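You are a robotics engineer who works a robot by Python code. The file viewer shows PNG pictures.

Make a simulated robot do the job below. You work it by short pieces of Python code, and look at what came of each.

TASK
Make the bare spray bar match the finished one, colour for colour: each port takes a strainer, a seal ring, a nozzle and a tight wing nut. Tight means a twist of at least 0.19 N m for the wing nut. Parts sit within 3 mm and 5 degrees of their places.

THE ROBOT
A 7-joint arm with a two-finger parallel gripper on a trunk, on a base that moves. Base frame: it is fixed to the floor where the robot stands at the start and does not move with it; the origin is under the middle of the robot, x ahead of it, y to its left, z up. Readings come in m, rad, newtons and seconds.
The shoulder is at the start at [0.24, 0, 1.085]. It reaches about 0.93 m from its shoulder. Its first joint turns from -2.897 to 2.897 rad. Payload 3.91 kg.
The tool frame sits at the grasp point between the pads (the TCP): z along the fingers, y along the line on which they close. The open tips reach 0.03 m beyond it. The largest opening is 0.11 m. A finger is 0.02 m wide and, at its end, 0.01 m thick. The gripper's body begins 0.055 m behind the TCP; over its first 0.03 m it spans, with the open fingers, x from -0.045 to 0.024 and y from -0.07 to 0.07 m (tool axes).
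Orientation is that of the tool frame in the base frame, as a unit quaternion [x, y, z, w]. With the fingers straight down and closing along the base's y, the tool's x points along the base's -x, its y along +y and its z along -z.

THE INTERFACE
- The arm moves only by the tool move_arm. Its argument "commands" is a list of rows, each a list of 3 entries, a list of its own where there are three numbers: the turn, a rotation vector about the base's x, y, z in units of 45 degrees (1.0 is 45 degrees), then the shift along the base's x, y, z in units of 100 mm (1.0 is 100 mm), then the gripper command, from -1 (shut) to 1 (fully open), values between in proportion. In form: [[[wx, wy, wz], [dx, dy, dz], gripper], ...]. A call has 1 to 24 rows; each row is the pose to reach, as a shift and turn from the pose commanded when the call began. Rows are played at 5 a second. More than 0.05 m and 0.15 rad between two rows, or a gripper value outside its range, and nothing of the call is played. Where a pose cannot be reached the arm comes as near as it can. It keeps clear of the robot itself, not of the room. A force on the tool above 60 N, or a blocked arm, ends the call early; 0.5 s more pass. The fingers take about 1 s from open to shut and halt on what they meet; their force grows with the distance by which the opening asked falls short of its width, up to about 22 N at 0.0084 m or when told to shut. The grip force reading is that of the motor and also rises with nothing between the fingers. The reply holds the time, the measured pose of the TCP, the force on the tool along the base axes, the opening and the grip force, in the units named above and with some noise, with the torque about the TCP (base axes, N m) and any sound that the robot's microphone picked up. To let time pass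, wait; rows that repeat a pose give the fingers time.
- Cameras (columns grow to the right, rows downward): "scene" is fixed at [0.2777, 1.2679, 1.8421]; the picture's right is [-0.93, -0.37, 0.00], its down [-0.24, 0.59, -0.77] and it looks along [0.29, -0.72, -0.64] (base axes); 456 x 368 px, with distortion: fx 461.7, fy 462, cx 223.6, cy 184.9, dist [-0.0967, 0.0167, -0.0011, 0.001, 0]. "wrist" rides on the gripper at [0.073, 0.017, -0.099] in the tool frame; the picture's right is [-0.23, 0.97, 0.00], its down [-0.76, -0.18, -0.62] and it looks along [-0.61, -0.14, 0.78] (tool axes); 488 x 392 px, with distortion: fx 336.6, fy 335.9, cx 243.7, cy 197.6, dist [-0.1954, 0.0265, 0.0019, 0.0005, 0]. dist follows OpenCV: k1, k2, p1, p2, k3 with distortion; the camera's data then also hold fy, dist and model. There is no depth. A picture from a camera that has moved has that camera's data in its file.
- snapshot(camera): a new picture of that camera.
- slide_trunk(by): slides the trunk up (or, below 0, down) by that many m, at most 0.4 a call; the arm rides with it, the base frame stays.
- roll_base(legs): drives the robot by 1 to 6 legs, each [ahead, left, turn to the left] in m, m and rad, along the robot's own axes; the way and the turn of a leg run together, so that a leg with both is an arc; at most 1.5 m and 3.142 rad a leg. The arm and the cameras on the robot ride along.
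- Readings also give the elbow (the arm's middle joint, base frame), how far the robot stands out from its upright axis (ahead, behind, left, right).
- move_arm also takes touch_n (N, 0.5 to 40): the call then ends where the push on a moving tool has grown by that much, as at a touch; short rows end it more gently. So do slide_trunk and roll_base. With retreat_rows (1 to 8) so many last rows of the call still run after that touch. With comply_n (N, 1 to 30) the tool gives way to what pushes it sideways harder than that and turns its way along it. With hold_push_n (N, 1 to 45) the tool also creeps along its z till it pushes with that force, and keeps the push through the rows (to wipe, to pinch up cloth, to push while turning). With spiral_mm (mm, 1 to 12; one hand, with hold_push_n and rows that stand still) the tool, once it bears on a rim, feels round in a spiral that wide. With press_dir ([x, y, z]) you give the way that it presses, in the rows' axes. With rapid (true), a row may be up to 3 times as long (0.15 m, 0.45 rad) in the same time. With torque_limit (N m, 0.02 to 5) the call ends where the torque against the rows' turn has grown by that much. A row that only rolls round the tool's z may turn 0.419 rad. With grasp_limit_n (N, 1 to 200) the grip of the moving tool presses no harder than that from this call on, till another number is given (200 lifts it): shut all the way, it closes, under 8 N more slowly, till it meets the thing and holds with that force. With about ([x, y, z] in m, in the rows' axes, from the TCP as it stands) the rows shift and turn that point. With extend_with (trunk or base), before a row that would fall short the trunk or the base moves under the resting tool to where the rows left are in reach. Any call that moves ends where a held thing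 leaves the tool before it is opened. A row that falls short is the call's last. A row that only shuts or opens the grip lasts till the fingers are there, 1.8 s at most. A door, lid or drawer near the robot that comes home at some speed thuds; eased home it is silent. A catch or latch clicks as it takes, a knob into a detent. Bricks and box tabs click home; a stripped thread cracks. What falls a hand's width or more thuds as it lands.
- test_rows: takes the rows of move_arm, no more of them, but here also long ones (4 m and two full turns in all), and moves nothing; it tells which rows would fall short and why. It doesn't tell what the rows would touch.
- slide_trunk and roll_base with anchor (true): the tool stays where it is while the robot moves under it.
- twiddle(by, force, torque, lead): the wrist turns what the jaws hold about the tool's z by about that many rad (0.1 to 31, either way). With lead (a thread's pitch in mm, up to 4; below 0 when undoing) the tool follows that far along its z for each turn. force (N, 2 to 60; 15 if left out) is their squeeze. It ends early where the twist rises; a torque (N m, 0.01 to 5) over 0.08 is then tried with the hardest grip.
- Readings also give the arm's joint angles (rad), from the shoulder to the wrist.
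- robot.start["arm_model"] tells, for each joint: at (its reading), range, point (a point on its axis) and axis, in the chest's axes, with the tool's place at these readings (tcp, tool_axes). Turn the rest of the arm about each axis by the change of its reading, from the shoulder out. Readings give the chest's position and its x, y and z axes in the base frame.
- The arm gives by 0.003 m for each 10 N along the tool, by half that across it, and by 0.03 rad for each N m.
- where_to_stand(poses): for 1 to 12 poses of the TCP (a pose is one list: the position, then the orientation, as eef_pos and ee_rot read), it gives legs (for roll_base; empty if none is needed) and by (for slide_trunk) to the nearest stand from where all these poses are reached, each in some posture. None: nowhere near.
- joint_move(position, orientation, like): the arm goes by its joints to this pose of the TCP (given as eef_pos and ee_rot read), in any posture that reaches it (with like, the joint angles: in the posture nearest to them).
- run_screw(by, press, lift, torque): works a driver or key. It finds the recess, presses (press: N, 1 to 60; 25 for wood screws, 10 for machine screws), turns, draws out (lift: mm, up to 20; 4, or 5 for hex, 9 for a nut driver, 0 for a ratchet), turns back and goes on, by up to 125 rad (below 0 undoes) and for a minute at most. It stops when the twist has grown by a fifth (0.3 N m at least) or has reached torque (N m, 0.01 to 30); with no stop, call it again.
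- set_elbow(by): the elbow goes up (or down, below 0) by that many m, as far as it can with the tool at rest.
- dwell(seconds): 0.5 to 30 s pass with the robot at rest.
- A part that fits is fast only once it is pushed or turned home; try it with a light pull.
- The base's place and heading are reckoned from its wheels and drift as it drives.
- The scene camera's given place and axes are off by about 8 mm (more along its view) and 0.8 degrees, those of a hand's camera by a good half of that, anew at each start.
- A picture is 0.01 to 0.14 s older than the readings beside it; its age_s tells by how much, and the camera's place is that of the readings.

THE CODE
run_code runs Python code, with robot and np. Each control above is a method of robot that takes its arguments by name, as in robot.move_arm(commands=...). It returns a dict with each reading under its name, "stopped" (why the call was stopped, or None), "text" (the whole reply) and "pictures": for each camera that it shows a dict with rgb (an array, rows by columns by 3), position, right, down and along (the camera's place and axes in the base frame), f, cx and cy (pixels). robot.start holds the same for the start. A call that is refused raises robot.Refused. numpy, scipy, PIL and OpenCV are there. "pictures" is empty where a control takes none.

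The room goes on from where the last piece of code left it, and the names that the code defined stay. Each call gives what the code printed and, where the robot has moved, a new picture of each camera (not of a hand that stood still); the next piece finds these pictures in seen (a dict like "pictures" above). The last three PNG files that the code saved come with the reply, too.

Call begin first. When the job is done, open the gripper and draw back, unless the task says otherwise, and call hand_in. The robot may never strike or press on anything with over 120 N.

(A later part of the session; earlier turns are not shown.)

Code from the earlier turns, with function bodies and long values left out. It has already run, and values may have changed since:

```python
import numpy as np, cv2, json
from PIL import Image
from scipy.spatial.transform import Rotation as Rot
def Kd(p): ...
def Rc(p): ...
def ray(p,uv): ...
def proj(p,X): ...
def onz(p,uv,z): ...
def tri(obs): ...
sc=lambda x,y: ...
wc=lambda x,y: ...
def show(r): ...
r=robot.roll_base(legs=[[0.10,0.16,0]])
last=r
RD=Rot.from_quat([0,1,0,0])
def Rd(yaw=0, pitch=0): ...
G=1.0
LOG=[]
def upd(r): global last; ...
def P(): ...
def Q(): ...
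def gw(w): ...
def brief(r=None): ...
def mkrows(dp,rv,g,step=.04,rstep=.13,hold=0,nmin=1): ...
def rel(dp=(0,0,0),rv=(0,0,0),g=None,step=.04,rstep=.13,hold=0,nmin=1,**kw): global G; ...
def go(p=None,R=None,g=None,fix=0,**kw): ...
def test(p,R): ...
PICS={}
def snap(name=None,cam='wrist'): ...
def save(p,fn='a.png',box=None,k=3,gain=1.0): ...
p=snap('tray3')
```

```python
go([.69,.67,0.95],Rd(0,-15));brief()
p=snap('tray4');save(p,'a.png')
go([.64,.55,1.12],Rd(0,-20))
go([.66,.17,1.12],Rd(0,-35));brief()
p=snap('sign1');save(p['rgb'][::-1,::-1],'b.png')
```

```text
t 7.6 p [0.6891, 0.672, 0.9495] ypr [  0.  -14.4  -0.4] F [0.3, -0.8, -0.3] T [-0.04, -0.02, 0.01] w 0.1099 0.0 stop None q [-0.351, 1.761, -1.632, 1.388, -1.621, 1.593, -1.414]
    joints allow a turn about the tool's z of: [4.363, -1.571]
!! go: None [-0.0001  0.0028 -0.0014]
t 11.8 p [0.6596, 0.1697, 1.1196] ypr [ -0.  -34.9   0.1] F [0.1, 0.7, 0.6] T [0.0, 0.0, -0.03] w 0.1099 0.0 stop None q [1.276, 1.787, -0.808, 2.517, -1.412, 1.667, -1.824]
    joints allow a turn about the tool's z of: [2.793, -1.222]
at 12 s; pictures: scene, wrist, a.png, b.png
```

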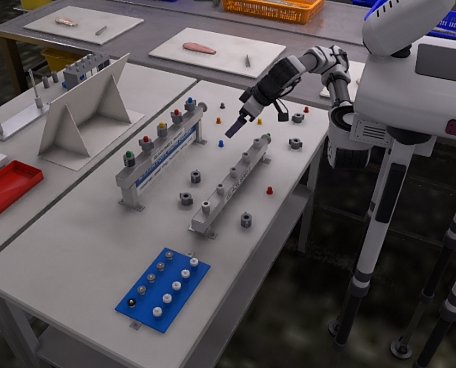

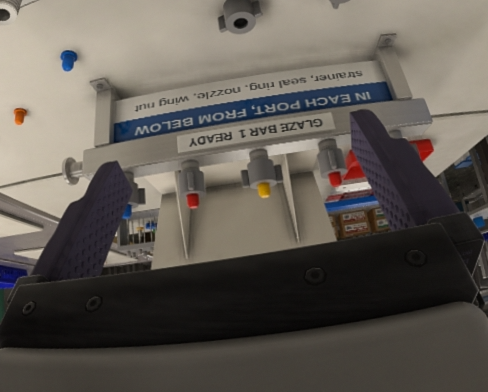

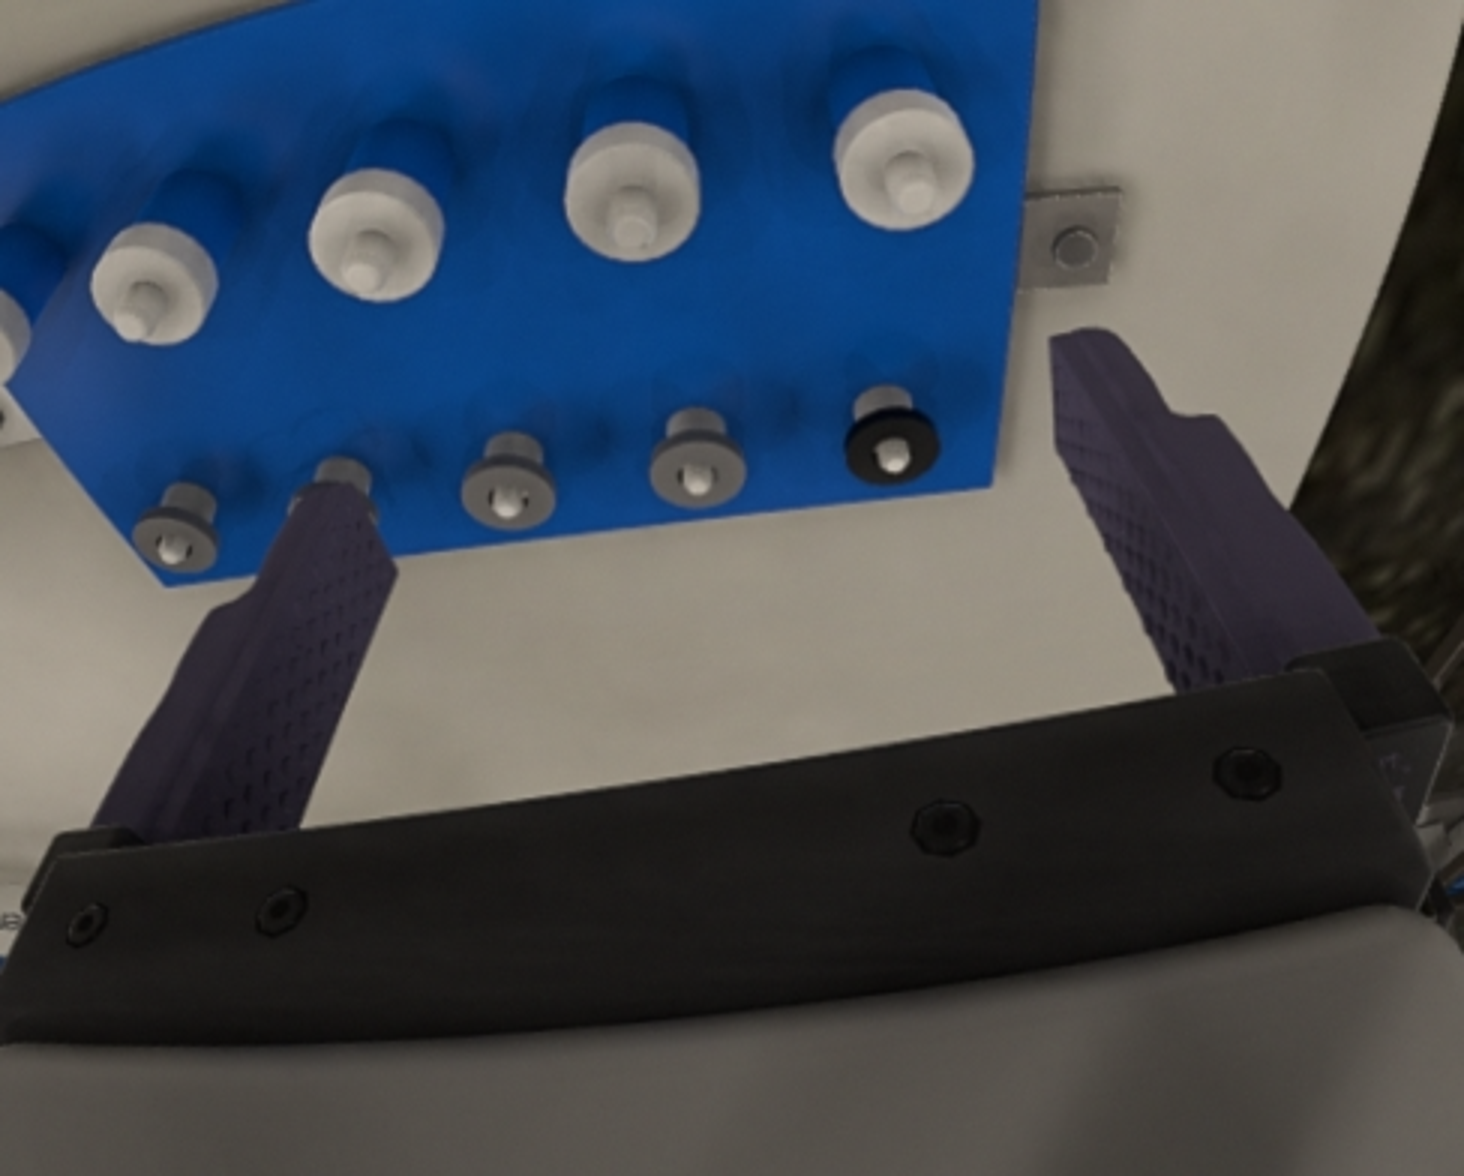

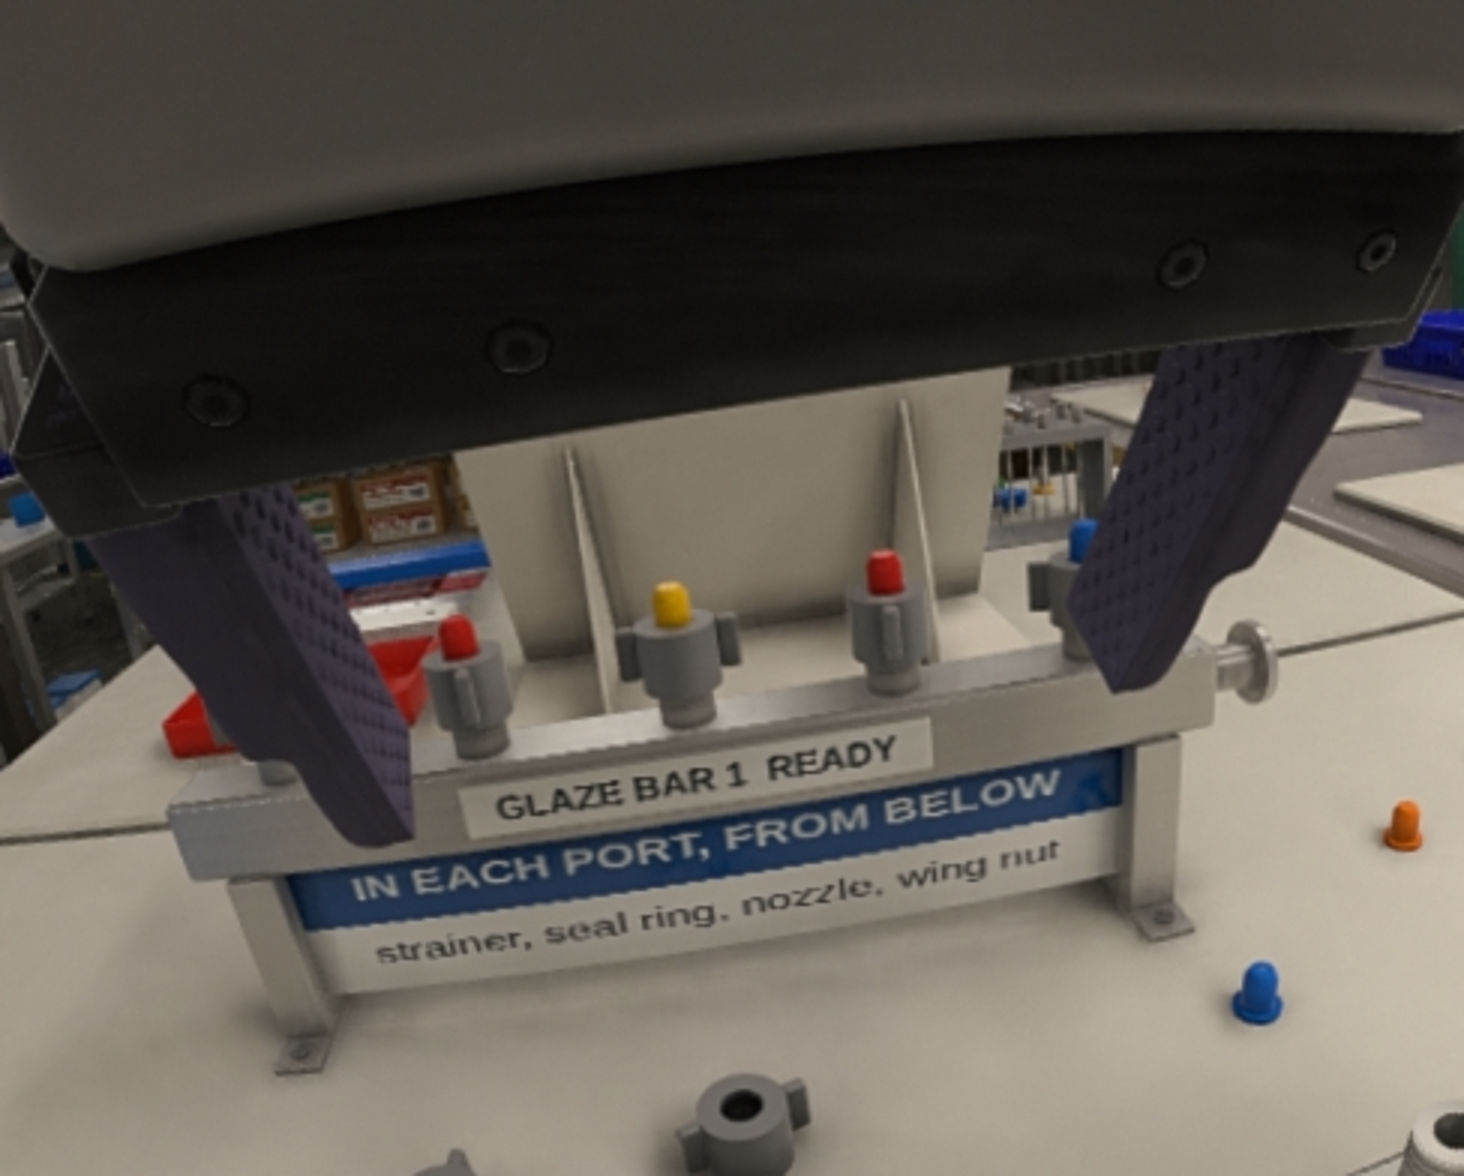

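```python
go([.68,.17,1.12],Rd(0));brief()
p=snap('bar0');save(p,'a.png')
go([.68,.30,1.03],Rd(0));brief()
p=snap('bar1');save(p,'b.png')
go([.66,.03,1.03],Rd(0));brief()
p=snap('bar2');save(p,'c.png')
```

```text
t 13.3 p [0.6817, 0.1723, 1.1193] ypr [ 0.2  0.1 -0.3] F [0.2, -0.7, -0.6] T [0.02, 0.06, 0.0] w 0.1099 0.1 stop None q [1.115, 1.909, -1.047, 2.101, -0.997, 1.815, -1.997]
    joints allow a turn about the tool's z of: [0.873, -1.047]
t 14.6 p [0.6793, 0.2987, 1.0296] ypr [-0.5 -0.3 -0.3] F [-0.3, -0.7, 0.4] T [-0.02, -0.02, 0.02] w 0.1099 0.0 stop None q [0.764, 1.901, -1.293, 2.171, -1.15, 1.607, -1.677]
    joints allow a turn about the tool's z of: [4.712, -1.396]
t 16.5 p [0.6595, 0.0298, 1.031] ypr [0.1 0.1 0.6] F [0.3, -0.1, 0.0] T [0.0, 0.01, 0.01] w 0.1099 0.0 stop None q [1.541, 1.758, -1.21, 2.244, -1.187, 1.723, -2.379]
    joints allow a turn about the tool's z of: [1.047, -0.698]
at 16 s; pictures: scene, wrist, a.png, b.png, c.png
```

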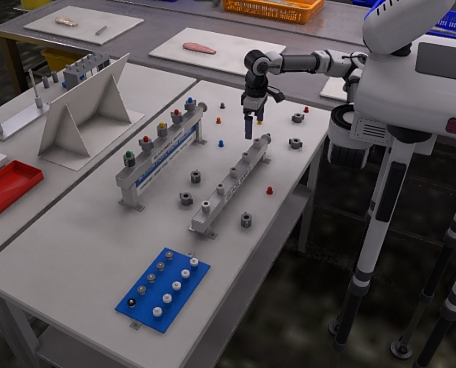

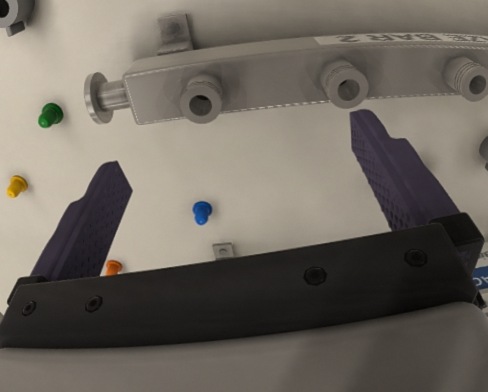

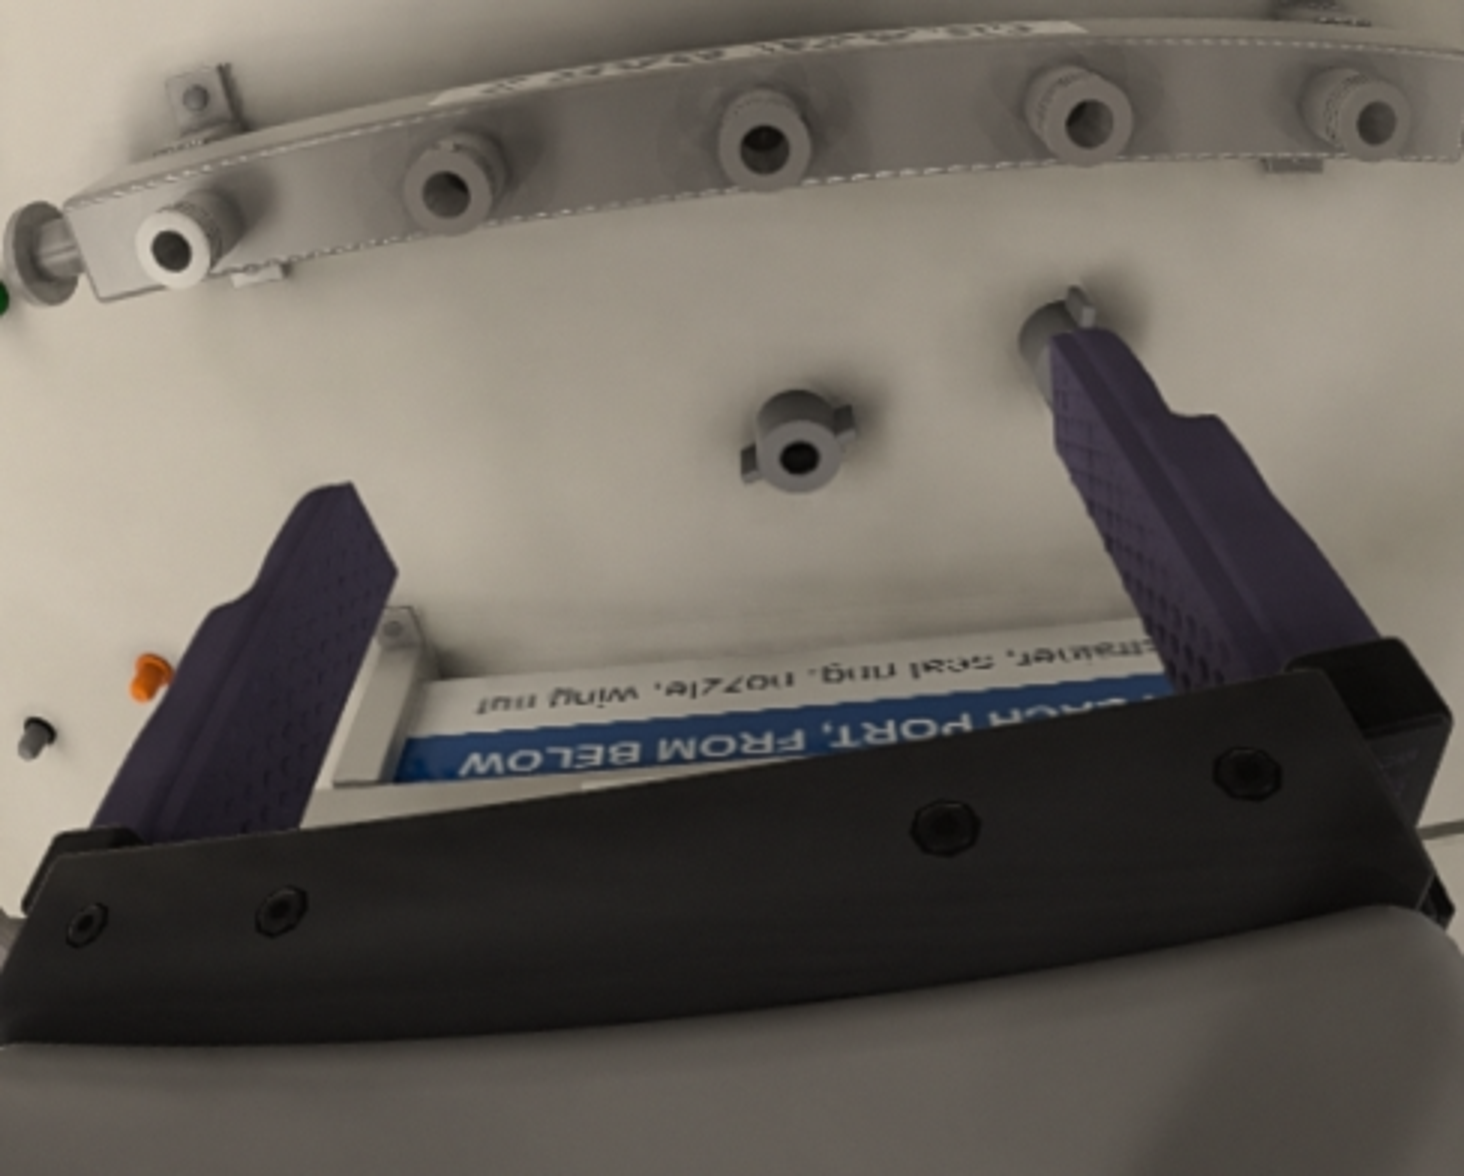

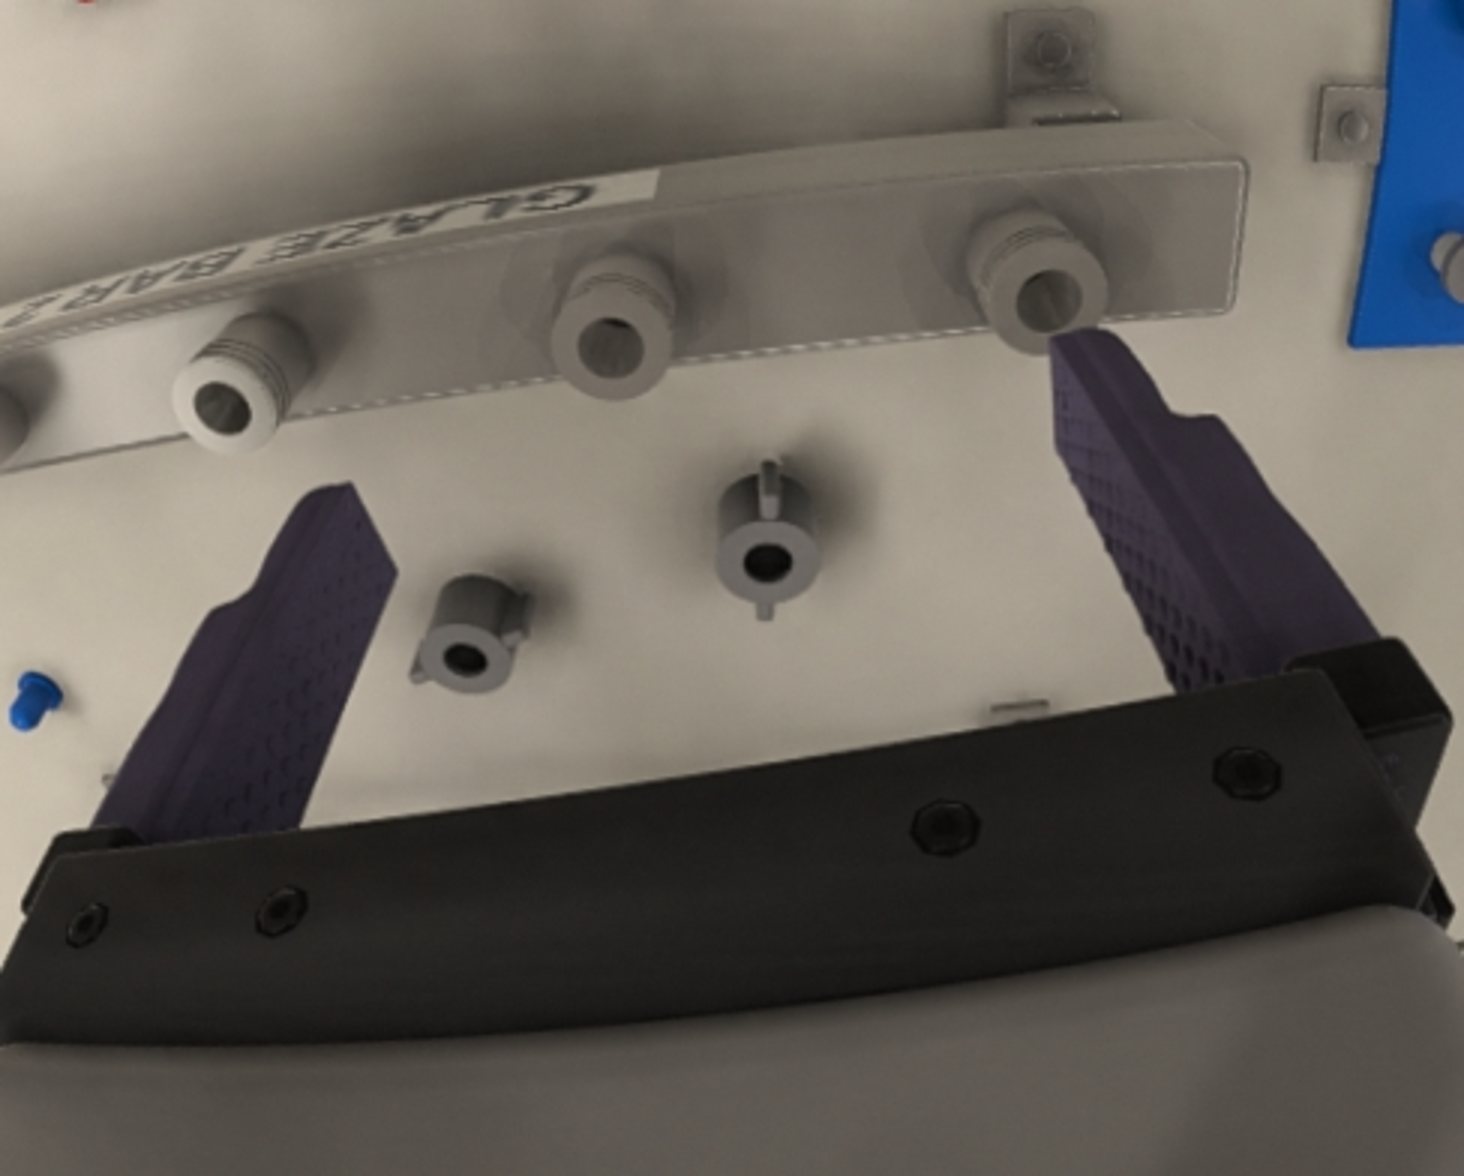

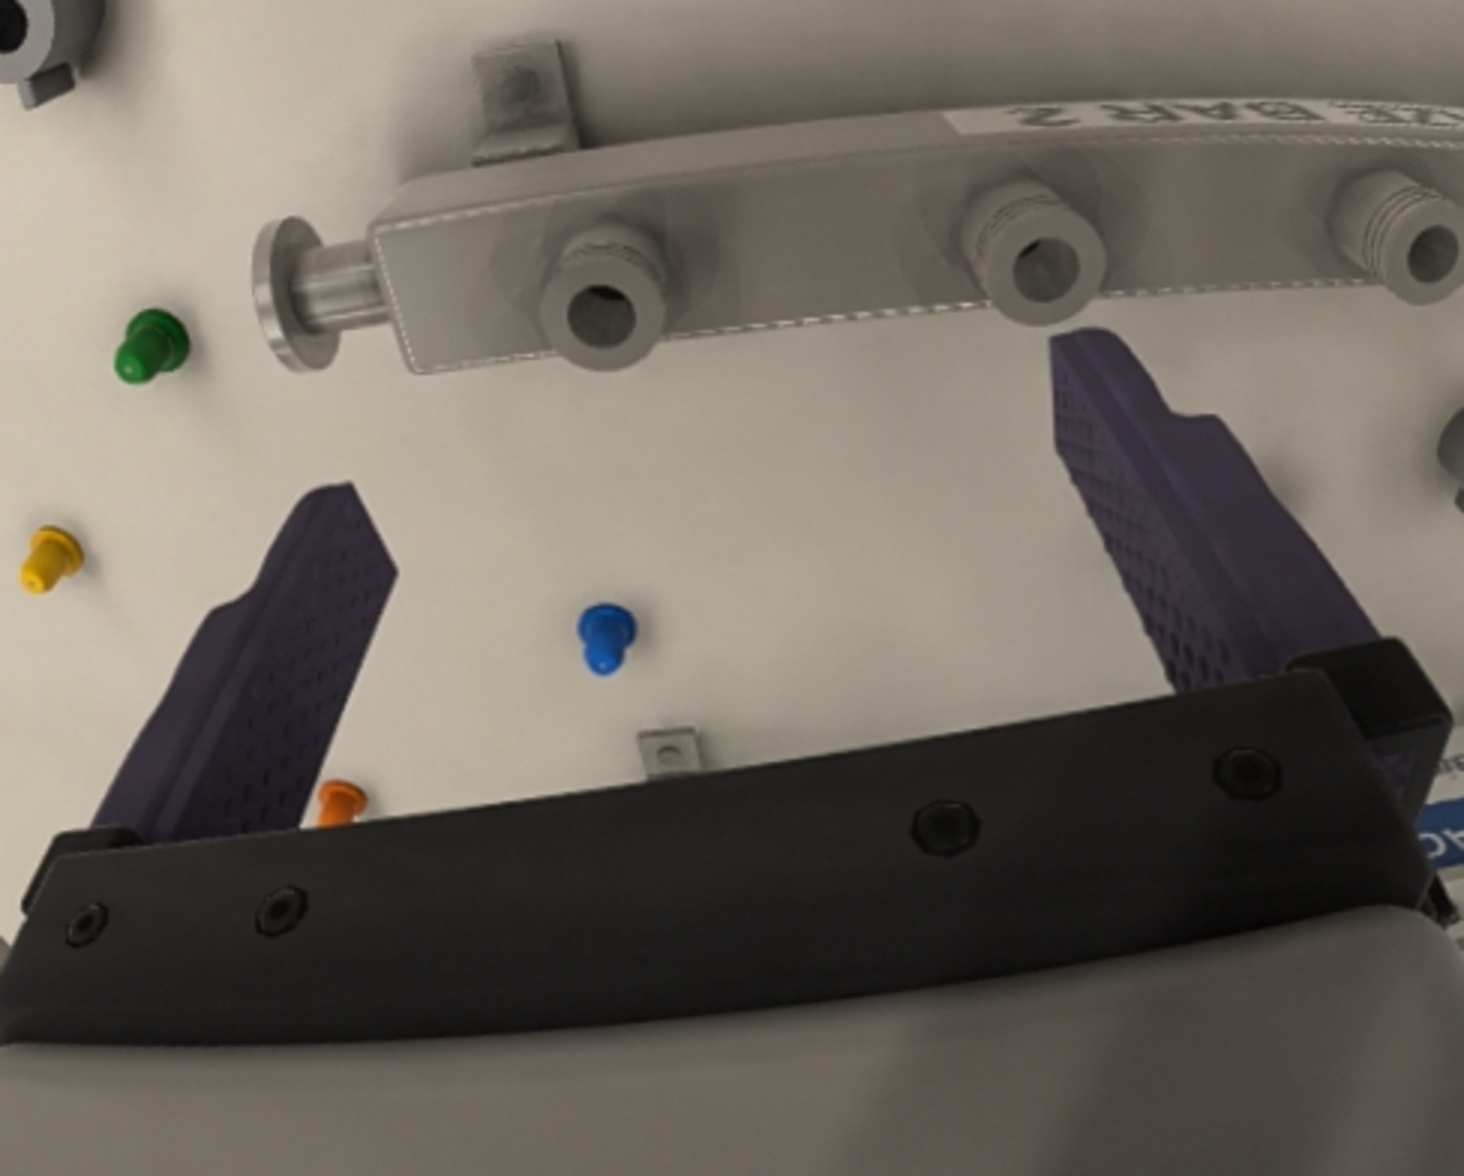

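```python
for i in range(4):
    r=robot.snapshot(camera='wrist');p=r['pictures']['wrist'];print(p['position'],p['along'],p['age_s'])
print(r['text'],r['taken'])
go([.70,.45,1.08],Rd(0))
C=np.array([.70,.605,0])
i=0
for yaw,pitch,z,off in [(50,0,.99,0.01),(0,0,.99,0.01),(-45,0,.97,0.0),(-90,0,1.0,0.02),(-135,0,.97,0.0),(-180,0,.99,0.01),(-225,0,1.0,0.02),(-180,15,1.0,-0.02),(-90,-20,.98,0.06),(0,20,1.0,-0.03)]:
    d=Rot.from_euler('z',yaw,degrees=True).apply([-off,0,0])
    go(C+d+[0,0,z],Rd(yaw,pitch),hold=1);brief()
    snap('cal%d'%i);i+=1
def sheet(names,fn='a.png',cols=4,k=1):
    ims=[PICS[n]['rgb'] if isinstance(n,str) else n for n in names]
    while len(ims)%cols: ims.append(np.zeros_like(ims[0]))
    save(np.vstack([np.hstack(ims[i:i+cols]) for i in range(0,len(ims),cols)]),fn,k=k)
sheet(['cal%d'%i for i in range(10)])
```

```text
[0.5864 0.0468 1.1287] [ 0.6046 -0.1316 -0.7855] 0.09
[0.5864 0.0468 1.1287] [ 0.6046 -0.1316 -0.7855] 0.09
[0.5864 0.0468 1.1287] [ 0.6046 -0.1316 -0.7855] 0.09
[0.5864 0.0468 1.1287] [ 0.6046 -0.1316 -0.7855] 0.09
taken 
t 21.4 p [0.6937, 0.5955, 0.9899] ypr [50.3 -0.2 -0.4] F [0.1, 1.0, 0.2] T [0.05, 0.0, -0.01] w 0.1099 0.1 stop None q [-0.126, 1.789, -1.52, 1.508, -1.363, 1.635, -2.375]
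    joints allow a turn about the tool's z of: [5.411, -0.524]
t 23.2 p [0.6903, 0.6045, 0.9898] ypr [-0.2  0.   0.1] F [-0.3, 0.5, 1.2] T [-0.01, 0.02, 0.02] w 0.1099 0.1 stop None q [-0.152, 1.829, -1.573, 1.48, -1.312, 1.593, -1.508]
    joints allow a turn about the tool's z of: [4.538, -1.396]
t 25.1 p [0.7001, 0.6052, 0.9702] ypr [-44.8  -0.1   0.3] F [0.3, -0.4, -0.5] T [0.03, -0.01, -0.01] w 0.1099 0.1 stop None q [-0.154, 1.848, -1.648, 1.471, -1.292, 1.525, -0.754]
    joints allow a turn about the tool's z of: [3.84, -2.269]
t 26.9 p [0.7004, 0.6239, 0.9999] ypr [-90.2   0.2  -0.3] F [-0.1, -0.7, -0.2] T [0.02, 0.0, -0.02] w 0.1099 0.1 stop None q [-0.218, 1.92, -1.686, 1.368, -1.201, 1.531, -0.01]
    joints allow a turn about the tool's z of: [3.142, -2.967]
t 28.7 p [0.6993, 0.6046, 0.9704] ypr [-134.8    0.    -0.1] F [0.3, 0.0, 0.6] T [0.0, 0.0, -0.01] w 0.1099 0.1 stop None q [-0.162, 1.922, -1.733, 1.47, -1.203, 1.454, 0.792]
    joints allow a turn about the tool's z of: [2.269, -3.84]
t 30.4 p [0.7107, 0.6066, 0.9882] ypr [179.9  -0.1   0.1] F [0.6, -0.6, -0.7] T [-0.03, 0.03, 0.0] w 0.1099 0.0 stop None q [-0.166, 1.929, -1.705, 1.419, -1.194, 1.499, 1.546]
    joints allow a turn about the tool's z of: [1.571, -4.538]
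t 32.2 p [0.7125, 0.5914, 1.0018] ypr [134.6   0.    0. ] F [0.6, 0.0, 0.5] T [0.02, 0.0, -0.01] w 0.1099 0.1 stop None q [-0.119, 1.918, -1.646, 1.454, -1.218, 1.541, 2.342]
    joints allow a turn about the tool's z of: [0.698, -5.411]
t 34.0 p [0.6799, 0.6034, 0.9987] ypr [-179.9   15.3    0.1] F [-0.2, 0.8, -1.0] T [-0.02, 0.01, -0.03] w 0.1099 0.1 stop None q [-0.159, 1.918, -1.609, 1.641, -1.487, 1.569, 1.785]
    joints allow a turn about the tool's z of: [1.222, -4.712]
t 37.2 p [0.7016, 0.6654, 0.9795] ypr [-90.  -20.4   0.2] F [-0.5, 0.7, 0.2] T [0.01, 0.03, -0.03] w 0.1099 0.0 stop None q [-0.616, 1.812, -1.808, 0.819, -1.3, 1.915, -0.182]
    joints allow a turn about the tool's z of: [3.142, -2.793]
t 40.3 p [0.7296, 0.606, 1.0014] ypr [ 0.4 20.4  0.3] F [-0.5, -0.3, 0.5] T [-0.02, 0.0, 0.02] w 0.1099 0.0 stop None q [-0.225, 1.684, -1.435, 1.091, -1.176, 1.817, -1.751]
    joints allow a turn about the tool's z of: [5.061, -1.222]
at 40 s; pictures: scene, wrist, a.png
```

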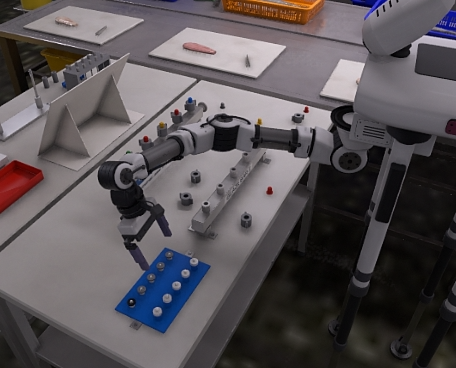

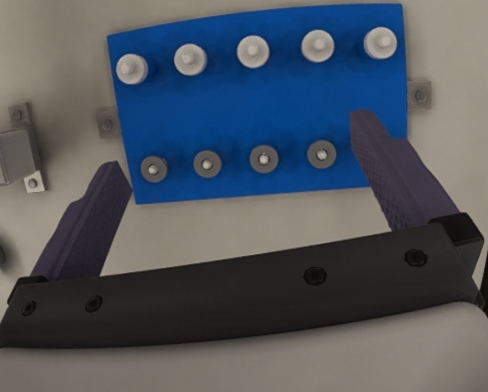

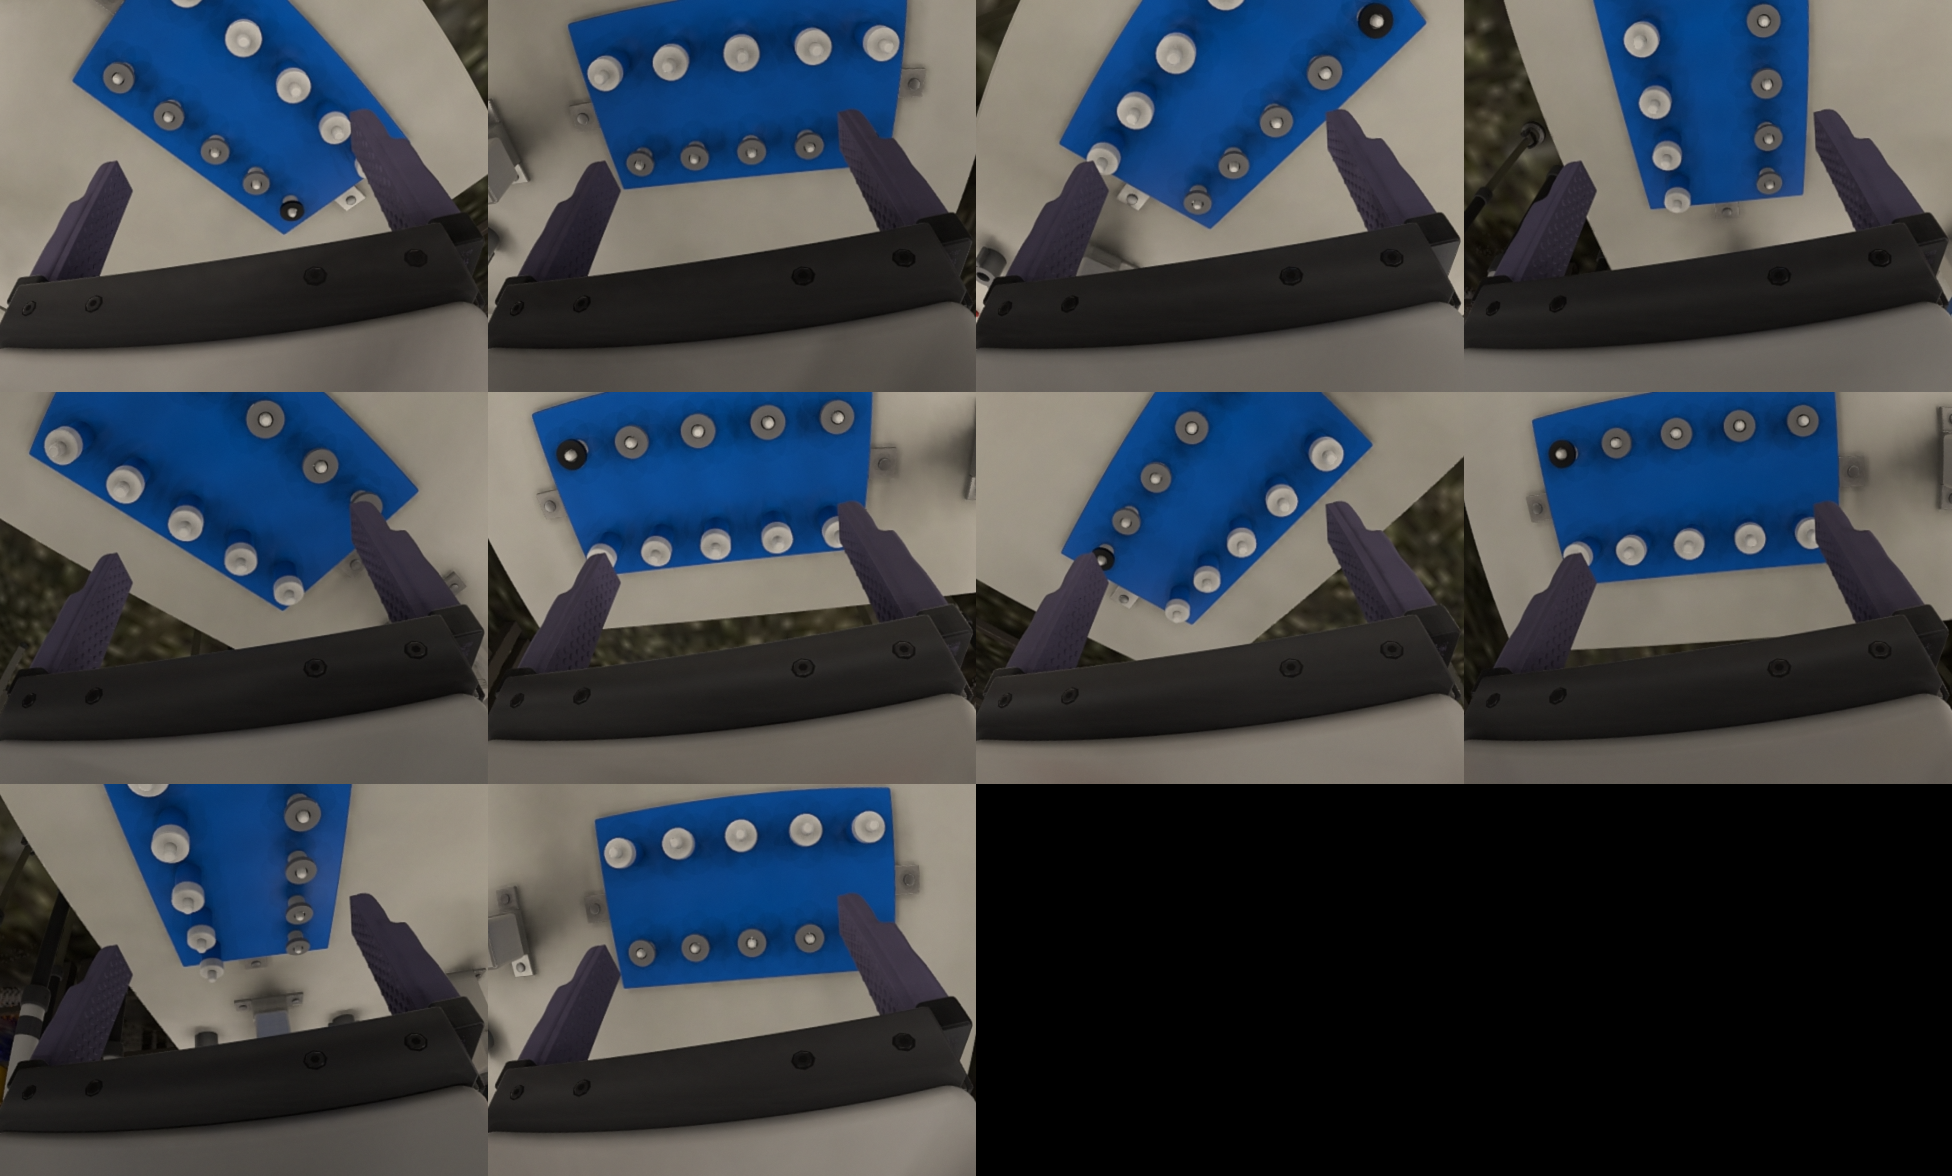

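```python
from scipy import ndimage as ndi, optimize as opt
names=['cal%d'%i for i in range(10)]+['tray1','tray2','tray3','tray4']
def blobs(p):
    im=p['rgb'].astype(float); blue=(im[...,2]-im[...,0])>30
    lab,n=ndi.label(~blue); out=[]
    for i,sl in enumerate(ndi.find_objects(lab)):
        m=lab==i+1; a=m.sum()
        if 150<a<2500 and sl[0].start>0 and sl[1].start>0 and sl[1].stop<488:
            y,x=ndi.center_of_mass(m); out.append((x,y,a))
    return np.array(out)
X0=np.array([[.6666+.0042*k,.5178+.0458*k,.88] for k in range(5)]+[[.7419+.0041*k,.5198+.0453*k,.868] for k in range(5)])
def corr(p,c):
    q=dict(p);R=Rc(p);U,_,Vt=np.linalg.svd(R);R=U@Vt
    q['position']=np.array(p['position'])+R@c[:3]; R2=R@Rot.from_rotvec(c[3:6]).as_matrix()
    q['right'],q['down'],q['along']=R2.T; return q
obs=[]
for n in names:
    b=blobs(PICS[n]);u=proj(PICS[n],X0)
    for x,y,a in b:
        d=np.hypot(u[:,0]-x,u[:,1]-y);j=d.argmin()
        if d[j]<25: obs.append((n,j,x,y))
print(len(obs))
def res(v):
    c=v[:6];X=v[6:].reshape(-1,3);cp={n:corr(PICS[n],c) for n in names}
    return np.concatenate([proj(cp[n],X[j])[0]-(x,y) for n,j,x,y in obs])
o=opt.least_squares(res,np.r_[np.zeros(6),X0.ravel()],loss='soft_l1',x_scale=.001)
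print(o.x[:6]);print(o.x[6:].reshape(-1,3));print(np.sqrt(np.mean(o.fun**2)))
CAL=o.x[:6].copy();X1=o.x[6:].reshape(-1,3)
for n in names:
    p=PICS[n];R=Rot.from_quat(p['q']);print(n,R.inv().apply(p['position']-p['tcp']),R.inv().apply(p['along']),np.round(o.fun.reshape(-1,2)[[k for k,ob in enumerate(obs) if ob[0]==n]].mean(0),2))
```

```text
89
[ 0.0043  0.0009 -0.0092  0.0045  0.0115 -0.0115]
[[0.659  0.5331 0.8835]
 [0.6635 0.5773 0.8822]
 [0.6675 0.622  0.8822]
 [0.6716 0.6667 0.8821]
 [0.6758 0.7115 0.8818]
 [0.7391 0.5245 0.8662]
 [0.7424 0.57   0.8683]
 [0.7467 0.6146 0.868 ]
 [0.751  0.6595 0.8678]
 [0.7547 0.7037 0.868 ]]
0.8570814560650732
cal0 [ 0.0731  0.0159 -0.0997] [-0.6075 -0.142   0.7816] [ 0.92 -0.96]
cal1 [ 0.072   0.0171 -0.0979] [-0.6072 -0.1415  0.7819] [ 0.38 -0.48]
cal2 [ 0.0728  0.0164 -0.0973] [-0.6066 -0.1428  0.782 ] [ 1.24 -0.45]
cal3 [ 0.0745  0.0179 -0.0966] [-0.6068 -0.1423  0.782 ] [-0.33  0.68]
cal4 [ 0.0746  0.017  -0.0967] [-0.6092 -0.1436  0.7799] [-0.55 -0.6 ]
cal5 [ 0.0726  0.0177 -0.099 ] [-0.6064 -0.1429  0.7821] [-0.04 -1.01]
cal6 [ 0.0733  0.0168 -0.0963] [-0.6068 -0.142   0.782 ] [-0.54 -0.88]
cal7 [ 0.0745  0.0166 -0.0984] [-0.6069 -0.1429  0.7818] [0.08 0.46]
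cal8 [ 0.074   0.0175 -0.0996] [-0.6058 -0.1394  0.7833] [-0.6   1.43]
cal9 [ 0.0724  0.0169 -0.0987] [-0.6071 -0.1442  0.7814] [0.16 0.21]
tray1 [ 0.0727  0.0165 -0.0981] [-0.6049 -0.1425  0.7835] [-0.35 -0.28]
tray2 [ 0.0733  0.0187 -0.0973] [-0.608  -0.1401  0.7814] [-0.99  2.06]
tray3 [ 0.0724  0.0185 -0.0966] [-0.6053 -0.1438  0.7829] [0.06 0.04]
tray4 [ 0.0728  0.0159 -0.0986] [-0.6083 -0.1435  0.7807] [0.27 0.37]
at 40 s; pictures: none, as the robot has not moved
```

```python
for i in range(6):
    r=upd(robot.dwell(seconds=0.5));p=snap()
    print(r['eef_pos'],r['ee_rot'],r['joint angles'],r['chest position'],r['contact_force'],p['position'],p['along'],p['age_s'])
r=rel([0,0,0],hold=1);print(r['eef_pos'],r['pictures'].keys(),[ (c,p['position']) for c,p in r['pictures'].items()])
print(r['text'])
```

```text
[0.7295, 0.606, 1.0016] [-0.001, 0.984, 0.001, -0.177] [-0.225, 1.684, -1.435, 1.091, -1.176, 1.817, -1.747] [0.2388, 0.1579, 1.0852] [-0.7, -0.5, -0.8] [0.6957 0.6218 1.1182] [ 0.2979 -0.1387 -0.9445] 0.1
[0.7296, 0.606, 1.0017] [-0.001, 0.984, 0.001, -0.177] [-0.225, 1.684, -1.435, 1.091, -1.176, 1.817, -1.747] [0.2388, 0.1579, 1.0852] [0.0, -0.4, 0.0] [0.6957 0.6219 1.1182] [ 0.2981 -0.139  -0.9444] 0.077
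[0.7296, 0.606, 1.0016] [-0.001, 0.984, 0.001, -0.177] [-0.225, 1.684, -1.435, 1.091, -1.176, 1.817, -1.747] [0.2388, 0.1579, 1.0852] [0.3, 1.0, 0.2] [0.6957 0.6219 1.1182] [ 0.2981 -0.139  -0.9444] 0.087
[0.7296, 0.606, 1.0016] [-0.001, 0.984, 0.001, -0.177] [-0.225, 1.684, -1.435, 1.091, -1.176, 1.817, -1.747] [0.2388, 0.1579, 1.0852] [0.1, -1.1, 0.8] [0.6957 0.6219 1.1182] [ 0.298  -0.139  -0.9444] 0.097
[0.7296, 0.606, 1.0016] [-0.001, 0.984, 0.001, -0.177] [-0.225, 1.684, -1.435, 1.091, -1.176, 1.817, -1.747] [0.2388, 0.1579, 1.0852] [-0.3, 0.1, 0.1] [0.6957 0.6219 1.1182] [ 0.298  -0.139  -0.9444] 0.108
[0.7296, 0.606, 1.0016] [-0.001, 0.984, 0.001, -0.177] [-0.225, 1.684, -1.435, 1.091, -1.176, 1.817, -1.747] [0.2388, 0.1579, 1.0852] [0.1, 0.7, 0.0] [0.6957 0.6219 1.1182] [ 0.298  -0.139  -0.9444] 0.085
[0.7295, 0.606, 1.0016] dict_keys([]) []
time_s: 43.8
eef_pos: [0.7295, 0.606, 1.0016]
ee_rot: [-0.001, 0.984, 0.001, -0.177]
contact_force: [0.5, -0.3, 0.6]
mean force: [-0.13, 0.13, 0.2]
torque: [0.0, -0.02, -0.01]
width: 0.1099
finger_force: 0.1
joint angles: [-0.225, 1.684, -1.435, 1.091, -1.176, 1.817, -1.747]
elbow: [0.6805, 0.2681, 1.133]
joints allow a turn about the tool's z of: [5.061, -1.222]
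trunk travel left (down, up): [-0.6, 0.082]
robot x, y, heading: [0.0975, 0.1593, -0.006]
stands out: [0.752, 0.34, 0.519, 0.34]
chest position: [0.2388, 0.1579, 1.0852]
chest axes: [[1.0, -0.0031, 0.0], [0.0031, 1.0, 0.0], [0.0, 0.0, 1.0]]
at 44 s; pictures: scene, wrist
```

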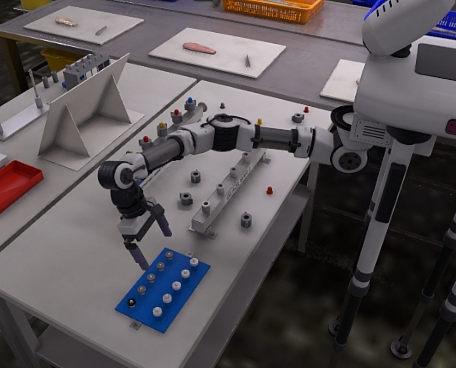

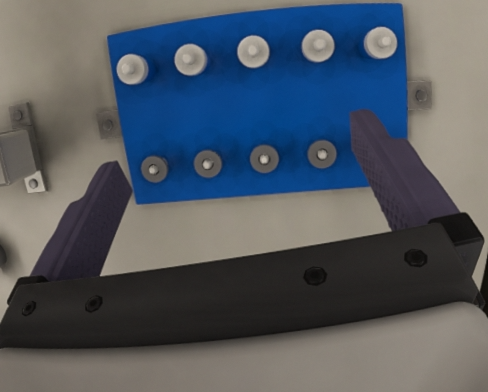

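```python
def settle(t=0.8): return upd(robot.dwell(seconds=t))
def look(name=None,t=0.8):
    settle(t);p=snap(name);return p
i=0
for yaw,pitch,z,off in [(0,20,1.0,-0.03),(50,0,.97,0.01),(0,0,.95,0.0),(0,-25,.95,0.05),(-45,0,.95,0.0),(-90,0,.96,0.02),(-135,0,.95,0.0),(-180,0,.95,0.0),(-225,0,.97,0.02),(-180,15,1.0,-0.02),(-90,-15,.96,0.03),(-90,20,.97,-0.03),(0,0,1.03,0.02)]:
    d=Rot.from_euler('z',yaw,degrees=True).apply([-off,0,0])
    go(C+d+[0,0,z],Rd(yaw,pitch));p0=P()
    p=look('cal%d'%i);R=Q();print(i,P()-p0,R.inv().apply(p['position']-p['tcp']),R.inv().apply(p['along']),last['chest position']);i+=1
sheet(['cal%d'%i for i in range(13)])
```

```text
0 [0.     0.     0.0001] [ 0.0725  0.0163 -0.098 ] [-0.6061 -0.1408  0.7828] [0.2388, 0.1579, 1.0852]
1 [ 0.      0.0001 -0.0001] [ 0.0719  0.0163 -0.0971] [-0.6065 -0.1393  0.7828] [0.2388, 0.1579, 1.0852]
2 [ 0.0003 -0.0001  0.0004] [ 0.073   0.0188 -0.0973] [-0.6063 -0.1403  0.7827] [0.2388, 0.1579, 1.0852]
3 [ 0.0001 -0.0001  0.    ] [ 0.0733  0.017  -0.0989] [-0.6066 -0.1401  0.7826] [0.2388, 0.1579, 1.0852]
4 [-0.0003  0.0001  0.    ] [ 0.0731  0.0177 -0.0984] [-0.6072 -0.1415  0.7819] [0.2388, 0.1579, 1.0852]
5 [ 0.     -0.0004  0.0001] [ 0.0729  0.017  -0.098 ] [-0.6081 -0.142   0.781 ] [0.2395, 0.159, 1.0891]
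6 [0.0002 0.     0.    ] [ 0.0753  0.0175 -0.0957] [-0.6079 -0.1404  0.7814] [0.2395, 0.159, 1.0891]
7 [ 0.      0.     -0.0001] [ 0.0746  0.0155 -0.0969] [-0.6075 -0.1379  0.7823] [0.2395, 0.159, 1.0891]
8 [-0.0001  0.     -0.0003] [ 0.0748  0.0164 -0.0965] [-0.6071 -0.1417  0.7818] [0.2396, 0.1569, 1.0861]
9 [ 0.0003 -0.0001 -0.0001] [ 0.0734  0.0154 -0.0968] [-0.6036 -0.1419  0.7845] [0.2396, 0.1569, 1.0861]
10 [ 0.0005 -0.0004  0.    ] [ 0.0738  0.0178 -0.0977] [-0.6078 -0.1429  0.7811] [0.2397, 0.1581, 1.086]
11 [ 0.0002 -0.0004 -0.0003] [ 0.0739  0.0163 -0.0996] [-0.6077 -0.1405  0.7817] [0.2397, 0.1581, 1.086]
12 [ 0.0001 -0.0014 -0.0003] [ 0.0719  0.019  -0.0976] [-0.6053 -0.1423  0.7832] [0.2397, 0.1581, 1.086]
at 78 s; pictures: scene, wrist, a.png
```

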